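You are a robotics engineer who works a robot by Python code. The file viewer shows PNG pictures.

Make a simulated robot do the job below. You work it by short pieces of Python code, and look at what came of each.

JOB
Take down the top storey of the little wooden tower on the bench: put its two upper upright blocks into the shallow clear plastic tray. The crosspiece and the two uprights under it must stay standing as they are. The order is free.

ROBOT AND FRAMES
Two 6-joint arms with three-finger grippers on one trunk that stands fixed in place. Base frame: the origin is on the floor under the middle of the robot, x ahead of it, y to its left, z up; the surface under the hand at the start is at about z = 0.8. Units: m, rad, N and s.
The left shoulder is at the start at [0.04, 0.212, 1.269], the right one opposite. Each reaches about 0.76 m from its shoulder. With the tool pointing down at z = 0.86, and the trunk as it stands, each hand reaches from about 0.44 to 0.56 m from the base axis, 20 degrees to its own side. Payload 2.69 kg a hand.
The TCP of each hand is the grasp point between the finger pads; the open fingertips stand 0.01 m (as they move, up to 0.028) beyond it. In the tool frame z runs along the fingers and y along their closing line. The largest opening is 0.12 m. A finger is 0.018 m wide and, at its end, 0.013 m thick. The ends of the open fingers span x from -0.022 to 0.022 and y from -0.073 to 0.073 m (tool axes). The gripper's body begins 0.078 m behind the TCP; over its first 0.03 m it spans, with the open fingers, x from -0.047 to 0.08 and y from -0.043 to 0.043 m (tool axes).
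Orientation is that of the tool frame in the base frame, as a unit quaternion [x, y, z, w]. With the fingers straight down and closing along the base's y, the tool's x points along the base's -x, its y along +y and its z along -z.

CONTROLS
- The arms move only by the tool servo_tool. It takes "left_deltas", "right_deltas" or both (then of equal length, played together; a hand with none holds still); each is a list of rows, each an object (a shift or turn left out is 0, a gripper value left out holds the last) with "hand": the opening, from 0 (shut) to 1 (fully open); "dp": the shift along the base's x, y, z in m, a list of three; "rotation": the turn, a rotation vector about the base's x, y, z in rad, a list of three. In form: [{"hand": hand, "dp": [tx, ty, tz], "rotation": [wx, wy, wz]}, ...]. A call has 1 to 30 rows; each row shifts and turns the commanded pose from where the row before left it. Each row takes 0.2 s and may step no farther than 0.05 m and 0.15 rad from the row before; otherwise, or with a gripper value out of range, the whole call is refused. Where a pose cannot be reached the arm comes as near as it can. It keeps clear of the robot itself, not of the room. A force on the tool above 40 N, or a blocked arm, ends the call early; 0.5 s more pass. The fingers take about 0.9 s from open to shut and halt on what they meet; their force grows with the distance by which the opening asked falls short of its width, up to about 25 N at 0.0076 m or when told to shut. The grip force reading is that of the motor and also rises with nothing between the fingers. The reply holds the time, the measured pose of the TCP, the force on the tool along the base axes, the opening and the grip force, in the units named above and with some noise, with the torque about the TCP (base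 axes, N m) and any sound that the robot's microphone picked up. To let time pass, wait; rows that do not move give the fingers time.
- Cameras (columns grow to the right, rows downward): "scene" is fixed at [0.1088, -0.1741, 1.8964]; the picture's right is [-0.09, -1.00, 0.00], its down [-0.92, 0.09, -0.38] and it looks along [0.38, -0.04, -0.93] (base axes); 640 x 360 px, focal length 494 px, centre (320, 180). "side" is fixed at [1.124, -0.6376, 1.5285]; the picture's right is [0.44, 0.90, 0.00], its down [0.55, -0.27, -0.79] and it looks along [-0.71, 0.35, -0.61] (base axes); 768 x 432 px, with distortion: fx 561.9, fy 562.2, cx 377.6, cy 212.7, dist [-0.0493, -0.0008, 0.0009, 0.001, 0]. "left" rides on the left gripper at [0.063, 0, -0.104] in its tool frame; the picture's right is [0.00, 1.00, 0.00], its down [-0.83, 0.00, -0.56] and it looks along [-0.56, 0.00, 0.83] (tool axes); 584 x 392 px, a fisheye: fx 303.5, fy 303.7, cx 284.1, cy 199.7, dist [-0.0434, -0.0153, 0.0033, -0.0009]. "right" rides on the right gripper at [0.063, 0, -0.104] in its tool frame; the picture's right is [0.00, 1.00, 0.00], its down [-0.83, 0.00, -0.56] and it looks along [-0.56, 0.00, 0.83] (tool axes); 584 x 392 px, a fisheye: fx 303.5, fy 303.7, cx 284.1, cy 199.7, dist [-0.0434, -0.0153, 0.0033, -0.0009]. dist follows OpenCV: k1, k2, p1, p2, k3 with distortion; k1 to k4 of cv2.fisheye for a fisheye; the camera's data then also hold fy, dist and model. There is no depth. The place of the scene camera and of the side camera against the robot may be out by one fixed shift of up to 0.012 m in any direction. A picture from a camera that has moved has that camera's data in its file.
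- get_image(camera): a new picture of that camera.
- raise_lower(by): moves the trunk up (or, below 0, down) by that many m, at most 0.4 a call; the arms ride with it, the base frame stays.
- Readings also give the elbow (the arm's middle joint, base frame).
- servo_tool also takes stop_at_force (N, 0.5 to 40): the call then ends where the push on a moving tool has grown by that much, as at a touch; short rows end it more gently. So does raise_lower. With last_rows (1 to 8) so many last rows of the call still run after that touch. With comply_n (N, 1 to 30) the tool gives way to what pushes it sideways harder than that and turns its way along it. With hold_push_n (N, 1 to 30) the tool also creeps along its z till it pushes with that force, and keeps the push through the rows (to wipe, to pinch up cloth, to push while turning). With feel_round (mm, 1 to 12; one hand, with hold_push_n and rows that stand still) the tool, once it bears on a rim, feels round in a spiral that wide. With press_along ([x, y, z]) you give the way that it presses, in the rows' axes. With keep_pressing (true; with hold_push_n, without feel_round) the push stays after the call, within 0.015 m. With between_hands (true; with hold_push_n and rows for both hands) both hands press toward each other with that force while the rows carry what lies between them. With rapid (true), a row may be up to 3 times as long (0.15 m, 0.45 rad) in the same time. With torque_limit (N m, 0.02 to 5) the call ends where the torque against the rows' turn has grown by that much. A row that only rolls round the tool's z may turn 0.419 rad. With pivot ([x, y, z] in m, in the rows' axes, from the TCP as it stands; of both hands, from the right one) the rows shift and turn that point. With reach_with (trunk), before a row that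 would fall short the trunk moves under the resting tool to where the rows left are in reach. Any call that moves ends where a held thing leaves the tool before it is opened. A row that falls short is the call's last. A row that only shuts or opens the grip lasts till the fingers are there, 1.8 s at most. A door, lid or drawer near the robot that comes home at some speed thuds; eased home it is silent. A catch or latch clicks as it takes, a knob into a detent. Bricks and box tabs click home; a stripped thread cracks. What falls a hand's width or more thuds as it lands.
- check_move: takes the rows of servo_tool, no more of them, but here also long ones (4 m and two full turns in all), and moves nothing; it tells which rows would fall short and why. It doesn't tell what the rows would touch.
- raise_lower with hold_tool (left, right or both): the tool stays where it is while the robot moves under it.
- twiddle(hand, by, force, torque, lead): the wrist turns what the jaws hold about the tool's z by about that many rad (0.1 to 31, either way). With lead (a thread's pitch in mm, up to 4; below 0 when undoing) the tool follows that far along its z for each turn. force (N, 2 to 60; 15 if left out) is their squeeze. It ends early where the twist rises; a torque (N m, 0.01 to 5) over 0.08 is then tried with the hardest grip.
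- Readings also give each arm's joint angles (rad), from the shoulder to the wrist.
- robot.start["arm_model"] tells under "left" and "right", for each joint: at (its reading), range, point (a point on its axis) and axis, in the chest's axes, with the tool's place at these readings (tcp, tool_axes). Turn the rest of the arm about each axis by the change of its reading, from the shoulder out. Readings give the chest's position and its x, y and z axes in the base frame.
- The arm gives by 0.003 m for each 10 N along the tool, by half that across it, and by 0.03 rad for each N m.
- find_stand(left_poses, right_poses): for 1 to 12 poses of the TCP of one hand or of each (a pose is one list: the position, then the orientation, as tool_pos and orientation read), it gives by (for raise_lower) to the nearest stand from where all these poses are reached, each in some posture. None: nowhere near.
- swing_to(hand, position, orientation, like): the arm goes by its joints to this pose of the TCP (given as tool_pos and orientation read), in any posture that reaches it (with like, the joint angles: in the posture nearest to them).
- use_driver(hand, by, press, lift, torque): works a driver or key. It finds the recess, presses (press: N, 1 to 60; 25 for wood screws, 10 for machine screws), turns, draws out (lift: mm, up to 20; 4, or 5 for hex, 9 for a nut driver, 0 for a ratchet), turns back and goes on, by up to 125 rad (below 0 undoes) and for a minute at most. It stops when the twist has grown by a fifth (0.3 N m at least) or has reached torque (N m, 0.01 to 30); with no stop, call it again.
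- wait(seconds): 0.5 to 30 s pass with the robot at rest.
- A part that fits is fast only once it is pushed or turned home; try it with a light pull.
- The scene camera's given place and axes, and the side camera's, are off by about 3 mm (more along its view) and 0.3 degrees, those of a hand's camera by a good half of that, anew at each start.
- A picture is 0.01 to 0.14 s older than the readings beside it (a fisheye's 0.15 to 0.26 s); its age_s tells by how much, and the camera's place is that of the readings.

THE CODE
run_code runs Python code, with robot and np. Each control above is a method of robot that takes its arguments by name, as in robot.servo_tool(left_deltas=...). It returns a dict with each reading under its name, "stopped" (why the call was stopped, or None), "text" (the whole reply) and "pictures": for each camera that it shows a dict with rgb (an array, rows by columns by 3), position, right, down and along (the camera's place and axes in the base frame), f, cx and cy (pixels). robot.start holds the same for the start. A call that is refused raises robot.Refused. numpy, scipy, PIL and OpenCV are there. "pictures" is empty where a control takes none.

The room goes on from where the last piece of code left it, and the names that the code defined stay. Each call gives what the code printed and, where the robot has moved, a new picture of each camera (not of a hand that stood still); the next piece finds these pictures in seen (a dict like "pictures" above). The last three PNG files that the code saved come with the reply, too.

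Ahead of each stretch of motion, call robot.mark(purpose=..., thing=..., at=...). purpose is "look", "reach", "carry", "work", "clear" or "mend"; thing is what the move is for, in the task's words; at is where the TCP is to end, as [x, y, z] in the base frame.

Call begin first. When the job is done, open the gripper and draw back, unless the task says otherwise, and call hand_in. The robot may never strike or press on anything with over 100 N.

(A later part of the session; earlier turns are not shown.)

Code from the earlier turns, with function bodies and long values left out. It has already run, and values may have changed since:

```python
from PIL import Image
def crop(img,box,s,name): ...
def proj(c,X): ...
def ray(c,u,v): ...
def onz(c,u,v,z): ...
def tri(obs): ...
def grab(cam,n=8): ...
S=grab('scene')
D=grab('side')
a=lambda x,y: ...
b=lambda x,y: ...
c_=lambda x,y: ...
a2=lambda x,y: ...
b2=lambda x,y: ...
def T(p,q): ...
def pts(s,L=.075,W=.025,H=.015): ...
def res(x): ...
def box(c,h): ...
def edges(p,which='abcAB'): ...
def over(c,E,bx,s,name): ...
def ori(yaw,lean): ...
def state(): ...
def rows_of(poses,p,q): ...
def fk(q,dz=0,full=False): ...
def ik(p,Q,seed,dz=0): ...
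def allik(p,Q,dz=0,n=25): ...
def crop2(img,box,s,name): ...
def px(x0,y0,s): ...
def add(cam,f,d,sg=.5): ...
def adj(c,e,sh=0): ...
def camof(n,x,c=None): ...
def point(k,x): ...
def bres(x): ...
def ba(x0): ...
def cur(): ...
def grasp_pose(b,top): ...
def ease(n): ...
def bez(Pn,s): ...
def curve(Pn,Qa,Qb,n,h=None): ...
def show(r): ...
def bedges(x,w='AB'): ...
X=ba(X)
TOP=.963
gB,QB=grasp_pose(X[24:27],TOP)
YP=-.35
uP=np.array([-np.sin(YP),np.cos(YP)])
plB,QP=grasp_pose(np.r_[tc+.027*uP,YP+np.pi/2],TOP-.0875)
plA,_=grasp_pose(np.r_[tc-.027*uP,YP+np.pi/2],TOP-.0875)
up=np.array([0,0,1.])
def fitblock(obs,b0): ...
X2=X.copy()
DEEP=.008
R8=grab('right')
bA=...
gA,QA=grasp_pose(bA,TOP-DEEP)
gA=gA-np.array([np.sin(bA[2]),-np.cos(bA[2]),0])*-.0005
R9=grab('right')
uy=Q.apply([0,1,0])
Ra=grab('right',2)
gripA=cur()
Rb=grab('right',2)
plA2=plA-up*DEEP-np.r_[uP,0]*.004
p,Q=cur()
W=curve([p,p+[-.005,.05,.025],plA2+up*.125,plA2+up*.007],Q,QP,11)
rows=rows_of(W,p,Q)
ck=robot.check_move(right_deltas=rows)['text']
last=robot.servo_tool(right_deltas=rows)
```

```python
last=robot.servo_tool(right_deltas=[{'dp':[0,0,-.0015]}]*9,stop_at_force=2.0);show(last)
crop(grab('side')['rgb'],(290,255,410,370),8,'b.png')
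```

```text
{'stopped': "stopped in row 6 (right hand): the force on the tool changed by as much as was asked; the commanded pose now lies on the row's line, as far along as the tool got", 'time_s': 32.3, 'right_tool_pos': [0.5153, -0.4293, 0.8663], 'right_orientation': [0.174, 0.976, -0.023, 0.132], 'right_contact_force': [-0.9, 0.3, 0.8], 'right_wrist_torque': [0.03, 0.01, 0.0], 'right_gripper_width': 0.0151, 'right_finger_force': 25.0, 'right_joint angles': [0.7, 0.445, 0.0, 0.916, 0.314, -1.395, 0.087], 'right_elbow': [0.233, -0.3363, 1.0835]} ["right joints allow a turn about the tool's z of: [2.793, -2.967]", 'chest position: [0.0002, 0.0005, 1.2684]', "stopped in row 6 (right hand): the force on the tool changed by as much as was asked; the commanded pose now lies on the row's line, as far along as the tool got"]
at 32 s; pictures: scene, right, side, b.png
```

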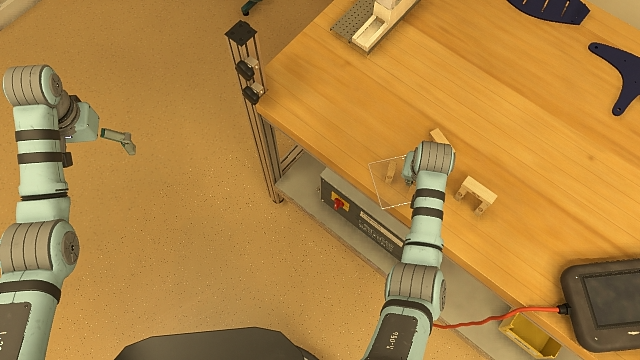

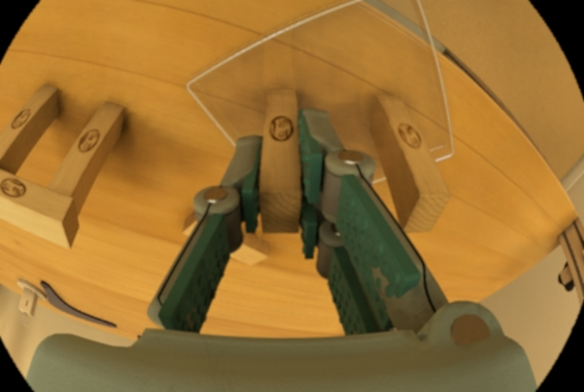

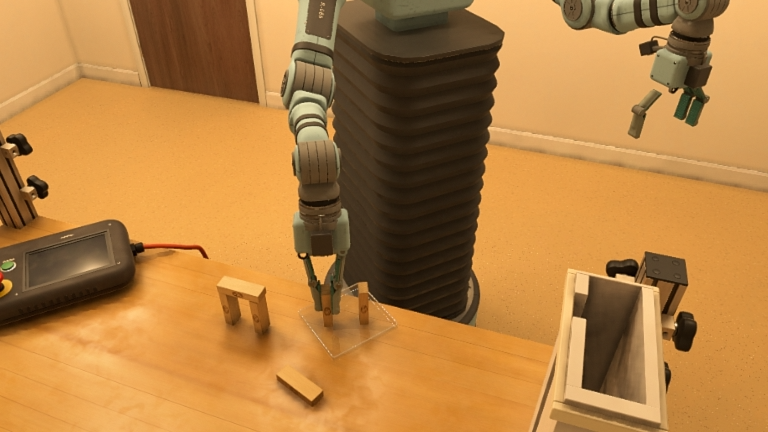

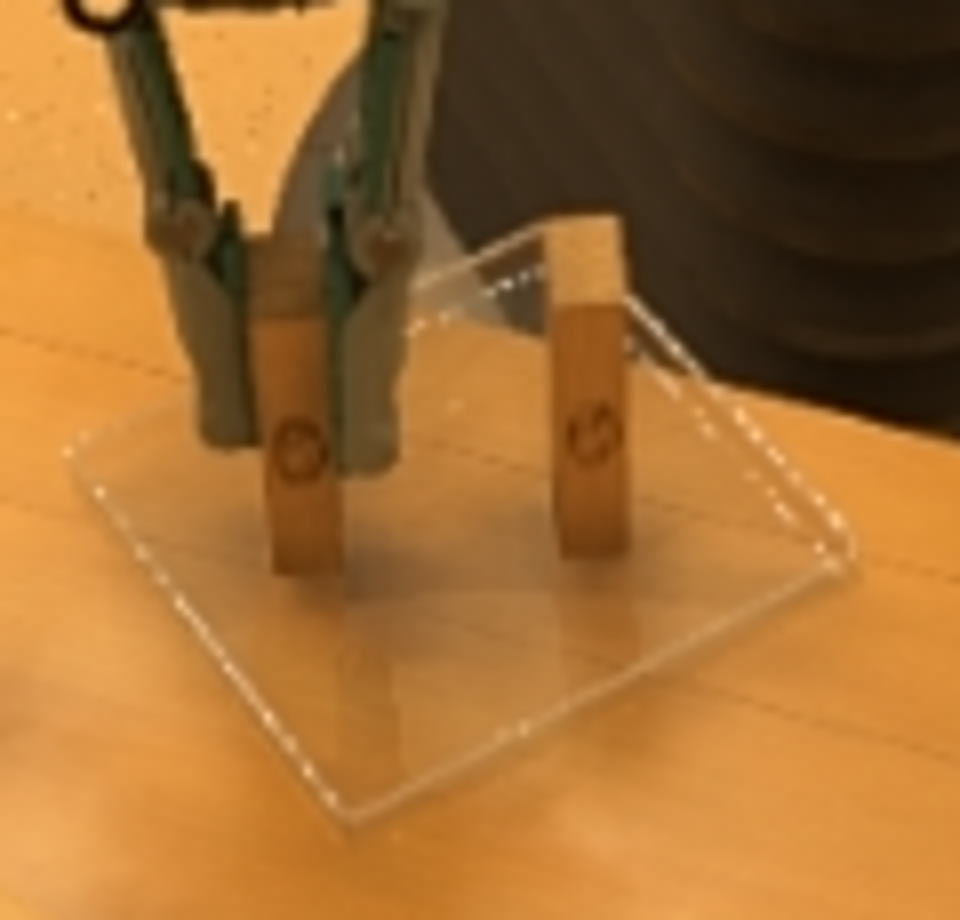

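```python
p,Q=cur();bk=-np.array([np.cos(YP),np.sin(YP),0])
W=[(p,Q,.15),(p,Q,.22),(p,Q,.3),(p+up*.004,Q,None),(p+up*.018,Q,None),(p+up*.042+bk*.003,Q,None),(p+up*.07+bk*.01,Q,None),(p+up*.097+bk*.022,Q,.35),(p+up*.12+bk*.038,Q,.6),(p+up*.137+bk*.054,Q,.85),(p+up*.147+bk*.066,Q,1.),(p+up*.15+bk*.07,Q,1.)]
rows=rows_of(W,p,Q)
ck=robot.check_move(right_deltas=rows)['text'];print(ck);assert 'every row' in ck
robot.mark(purpose='clear',thing='right upper upright block',at=W[-1][0].tolist())
last=robot.servo_tool(right_deltas=rows);show(last)
De=grab('side');Se=grab('scene')
Image.fromarray(np.vstack([np.array(Image.fromarray(c['rgb']).crop((190,235,410,410)).resize((880,700),Image.BICUBIC)) for c in (D,De)])).save('b.png')
Image.fromarray(np.vstack([np.array(Image.fromarray(c['rgb']).crop((355,115,525,235)).resize((850,600),Image.BICUBIC)) for c in (S,Se)])).save('a.png')
```

```text
right hand would fall short: row 12 (row 12: joint 5 at its end (1 is at the shoulder); short by 0.004 m and 0.0 rad; another posture of the arm reaches the last pose; with reach_with the robot looks for a place from which the rows are in reach)
Traceback (most recent call last):
  File "code25", line 5, in <module>
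    ck=robot.check_move(right_deltas=rows)['text'];print(ck);assert 'every row' in ck
                                                                    ^^^^^^^^^^^^^^^^^
AssertionError
at 32 s; pictures: scene, side
```

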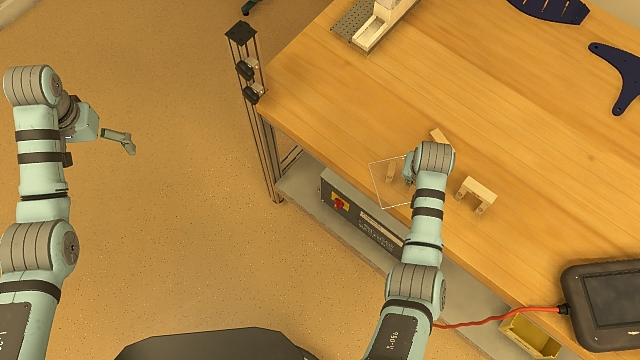

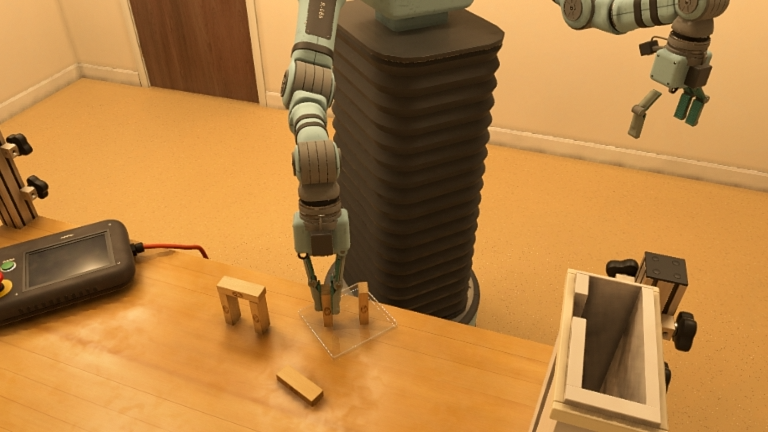

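```python
bk=bk*.4
W=[(p,Q,.15),(p,Q,.22),(p,Q,.3),(p+up*.004,Q,None),(p+up*.018,Q,None),(p+up*.042+bk*.003,Q,None),(p+up*.07+bk*.01,Q,None),(p+up*.097+bk*.022,Q,.35),(p+up*.12+bk*.038,Q,.6),(p+up*.137+bk*.054,Q,.85),(p+up*.147+bk*.066,Q,1.),(p+up*.15+bk*.07,Q,1.)]
rows=rows_of(W,p,Q)
ck=robot.check_move(right_deltas=rows)['text'];print(ck);assert 'every row' in ck
robot.mark(purpose='clear',thing='right upper upright block',at=W[-1][0].tolist())
last=robot.servo_tool(right_deltas=rows);show(last)
De=grab('side');Se=grab('scene')
Image.fromarray(np.vstack([np.array(Image.fromarray(c['rgb']).crop((190,235,410,410)).resize((880,700),Image.BICUBIC)) for c in (D,De)])).save('b.png')
Image.fromarray(np.vstack([np.array(Image.fromarray(c['rgb']).crop((355,115,525,235)).resize((850,600),Image.BICUBIC)) for c in (S,Se)])).save('a.png')
```

```text
every row is in reach
{'stopped': None, 'time_s': 35.4, 'right_tool_pos': [0.489, -0.4197, 1.017], 'right_orientation': [0.174, 0.976, -0.023, 0.132], 'right_contact_force': [-0.5, 0.1, -0.3], 'right_wrist_torque': [0.03, -0.02, 0.01], 'right_gripper_width': 0.1199, 'right_finger_force': 0.1, 'right_joint angles': [0.75, 0.562, 0.0, 1.44, 0.431, -1.95, 0.229], 'right_elbow': [0.2296, -0.3677, 1.106]} ["right joints allow a turn about the tool's z of: [2.793, -3.142]", 'chest position: [0.0003, 0.0006, 1.2684]']
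at 35 s; pictures: scene, right, side, b.png, a.png
```

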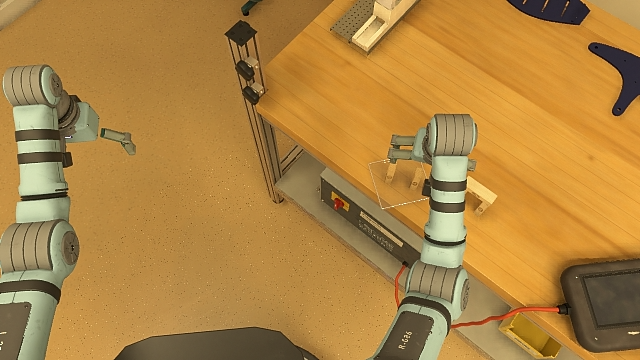

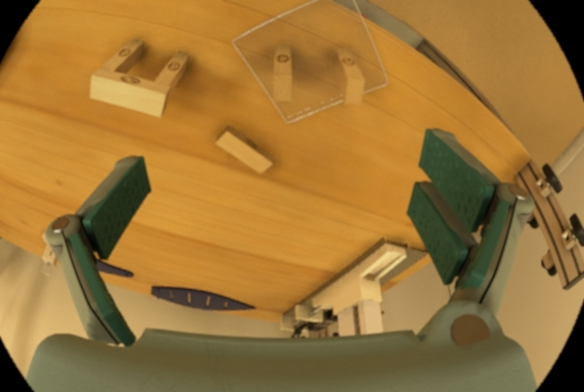

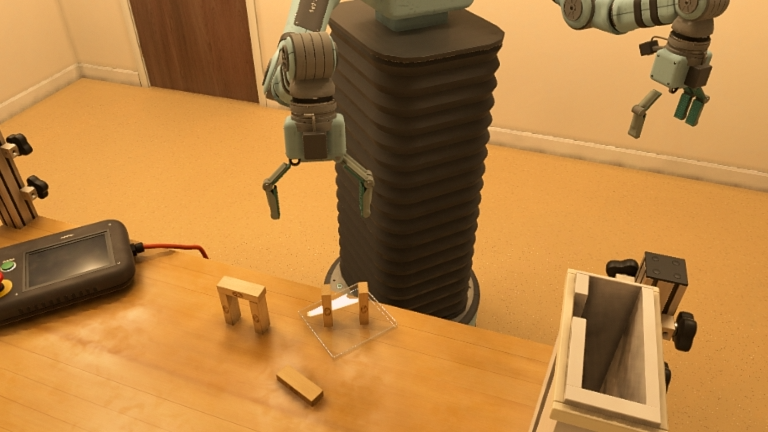

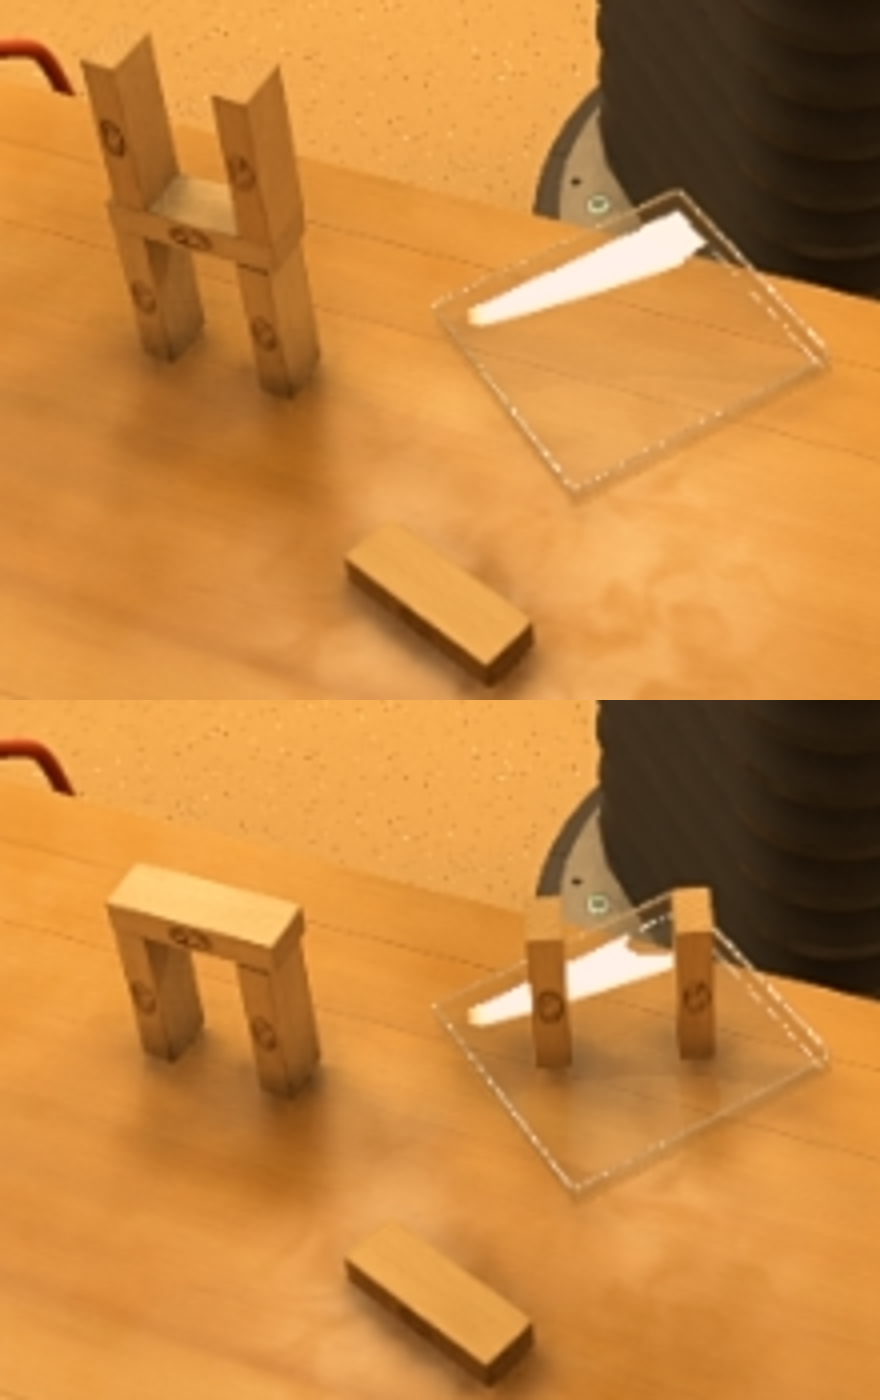

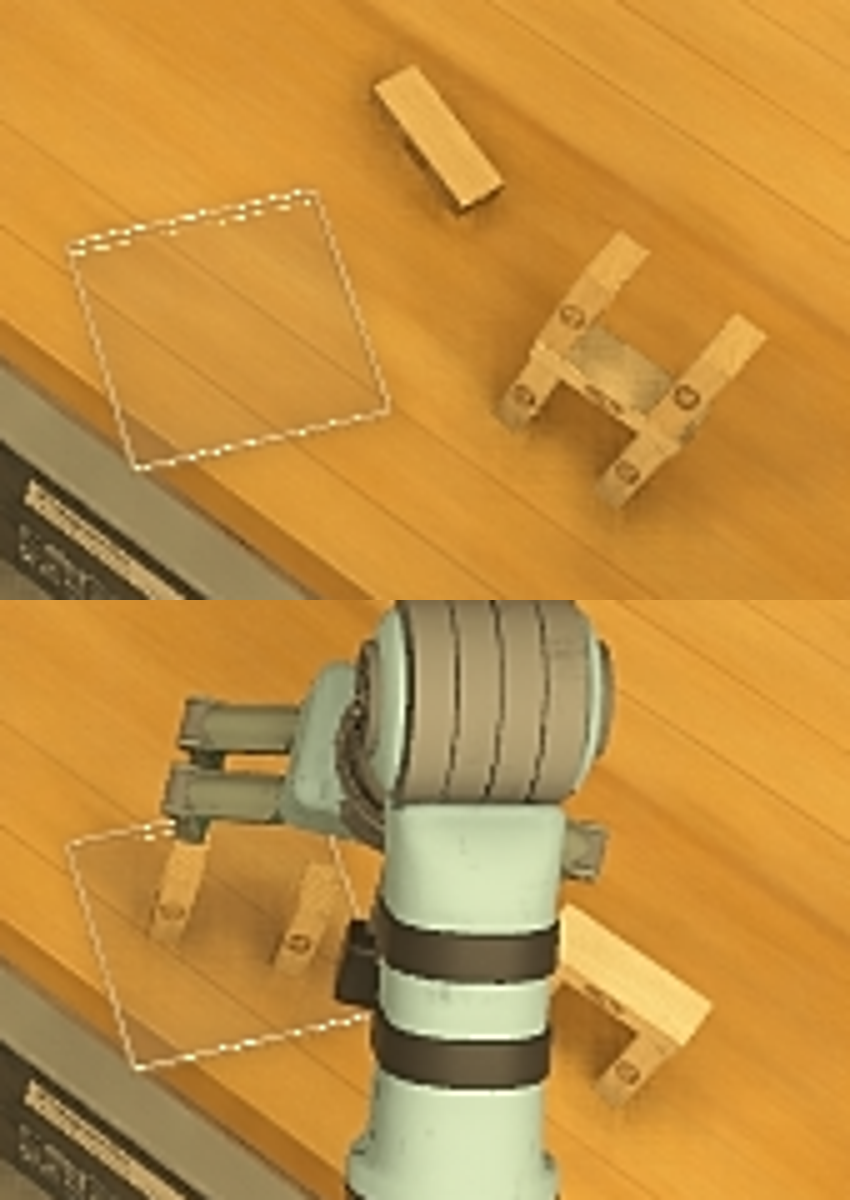

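Request:
hand_in()

```text
Handed in.
```

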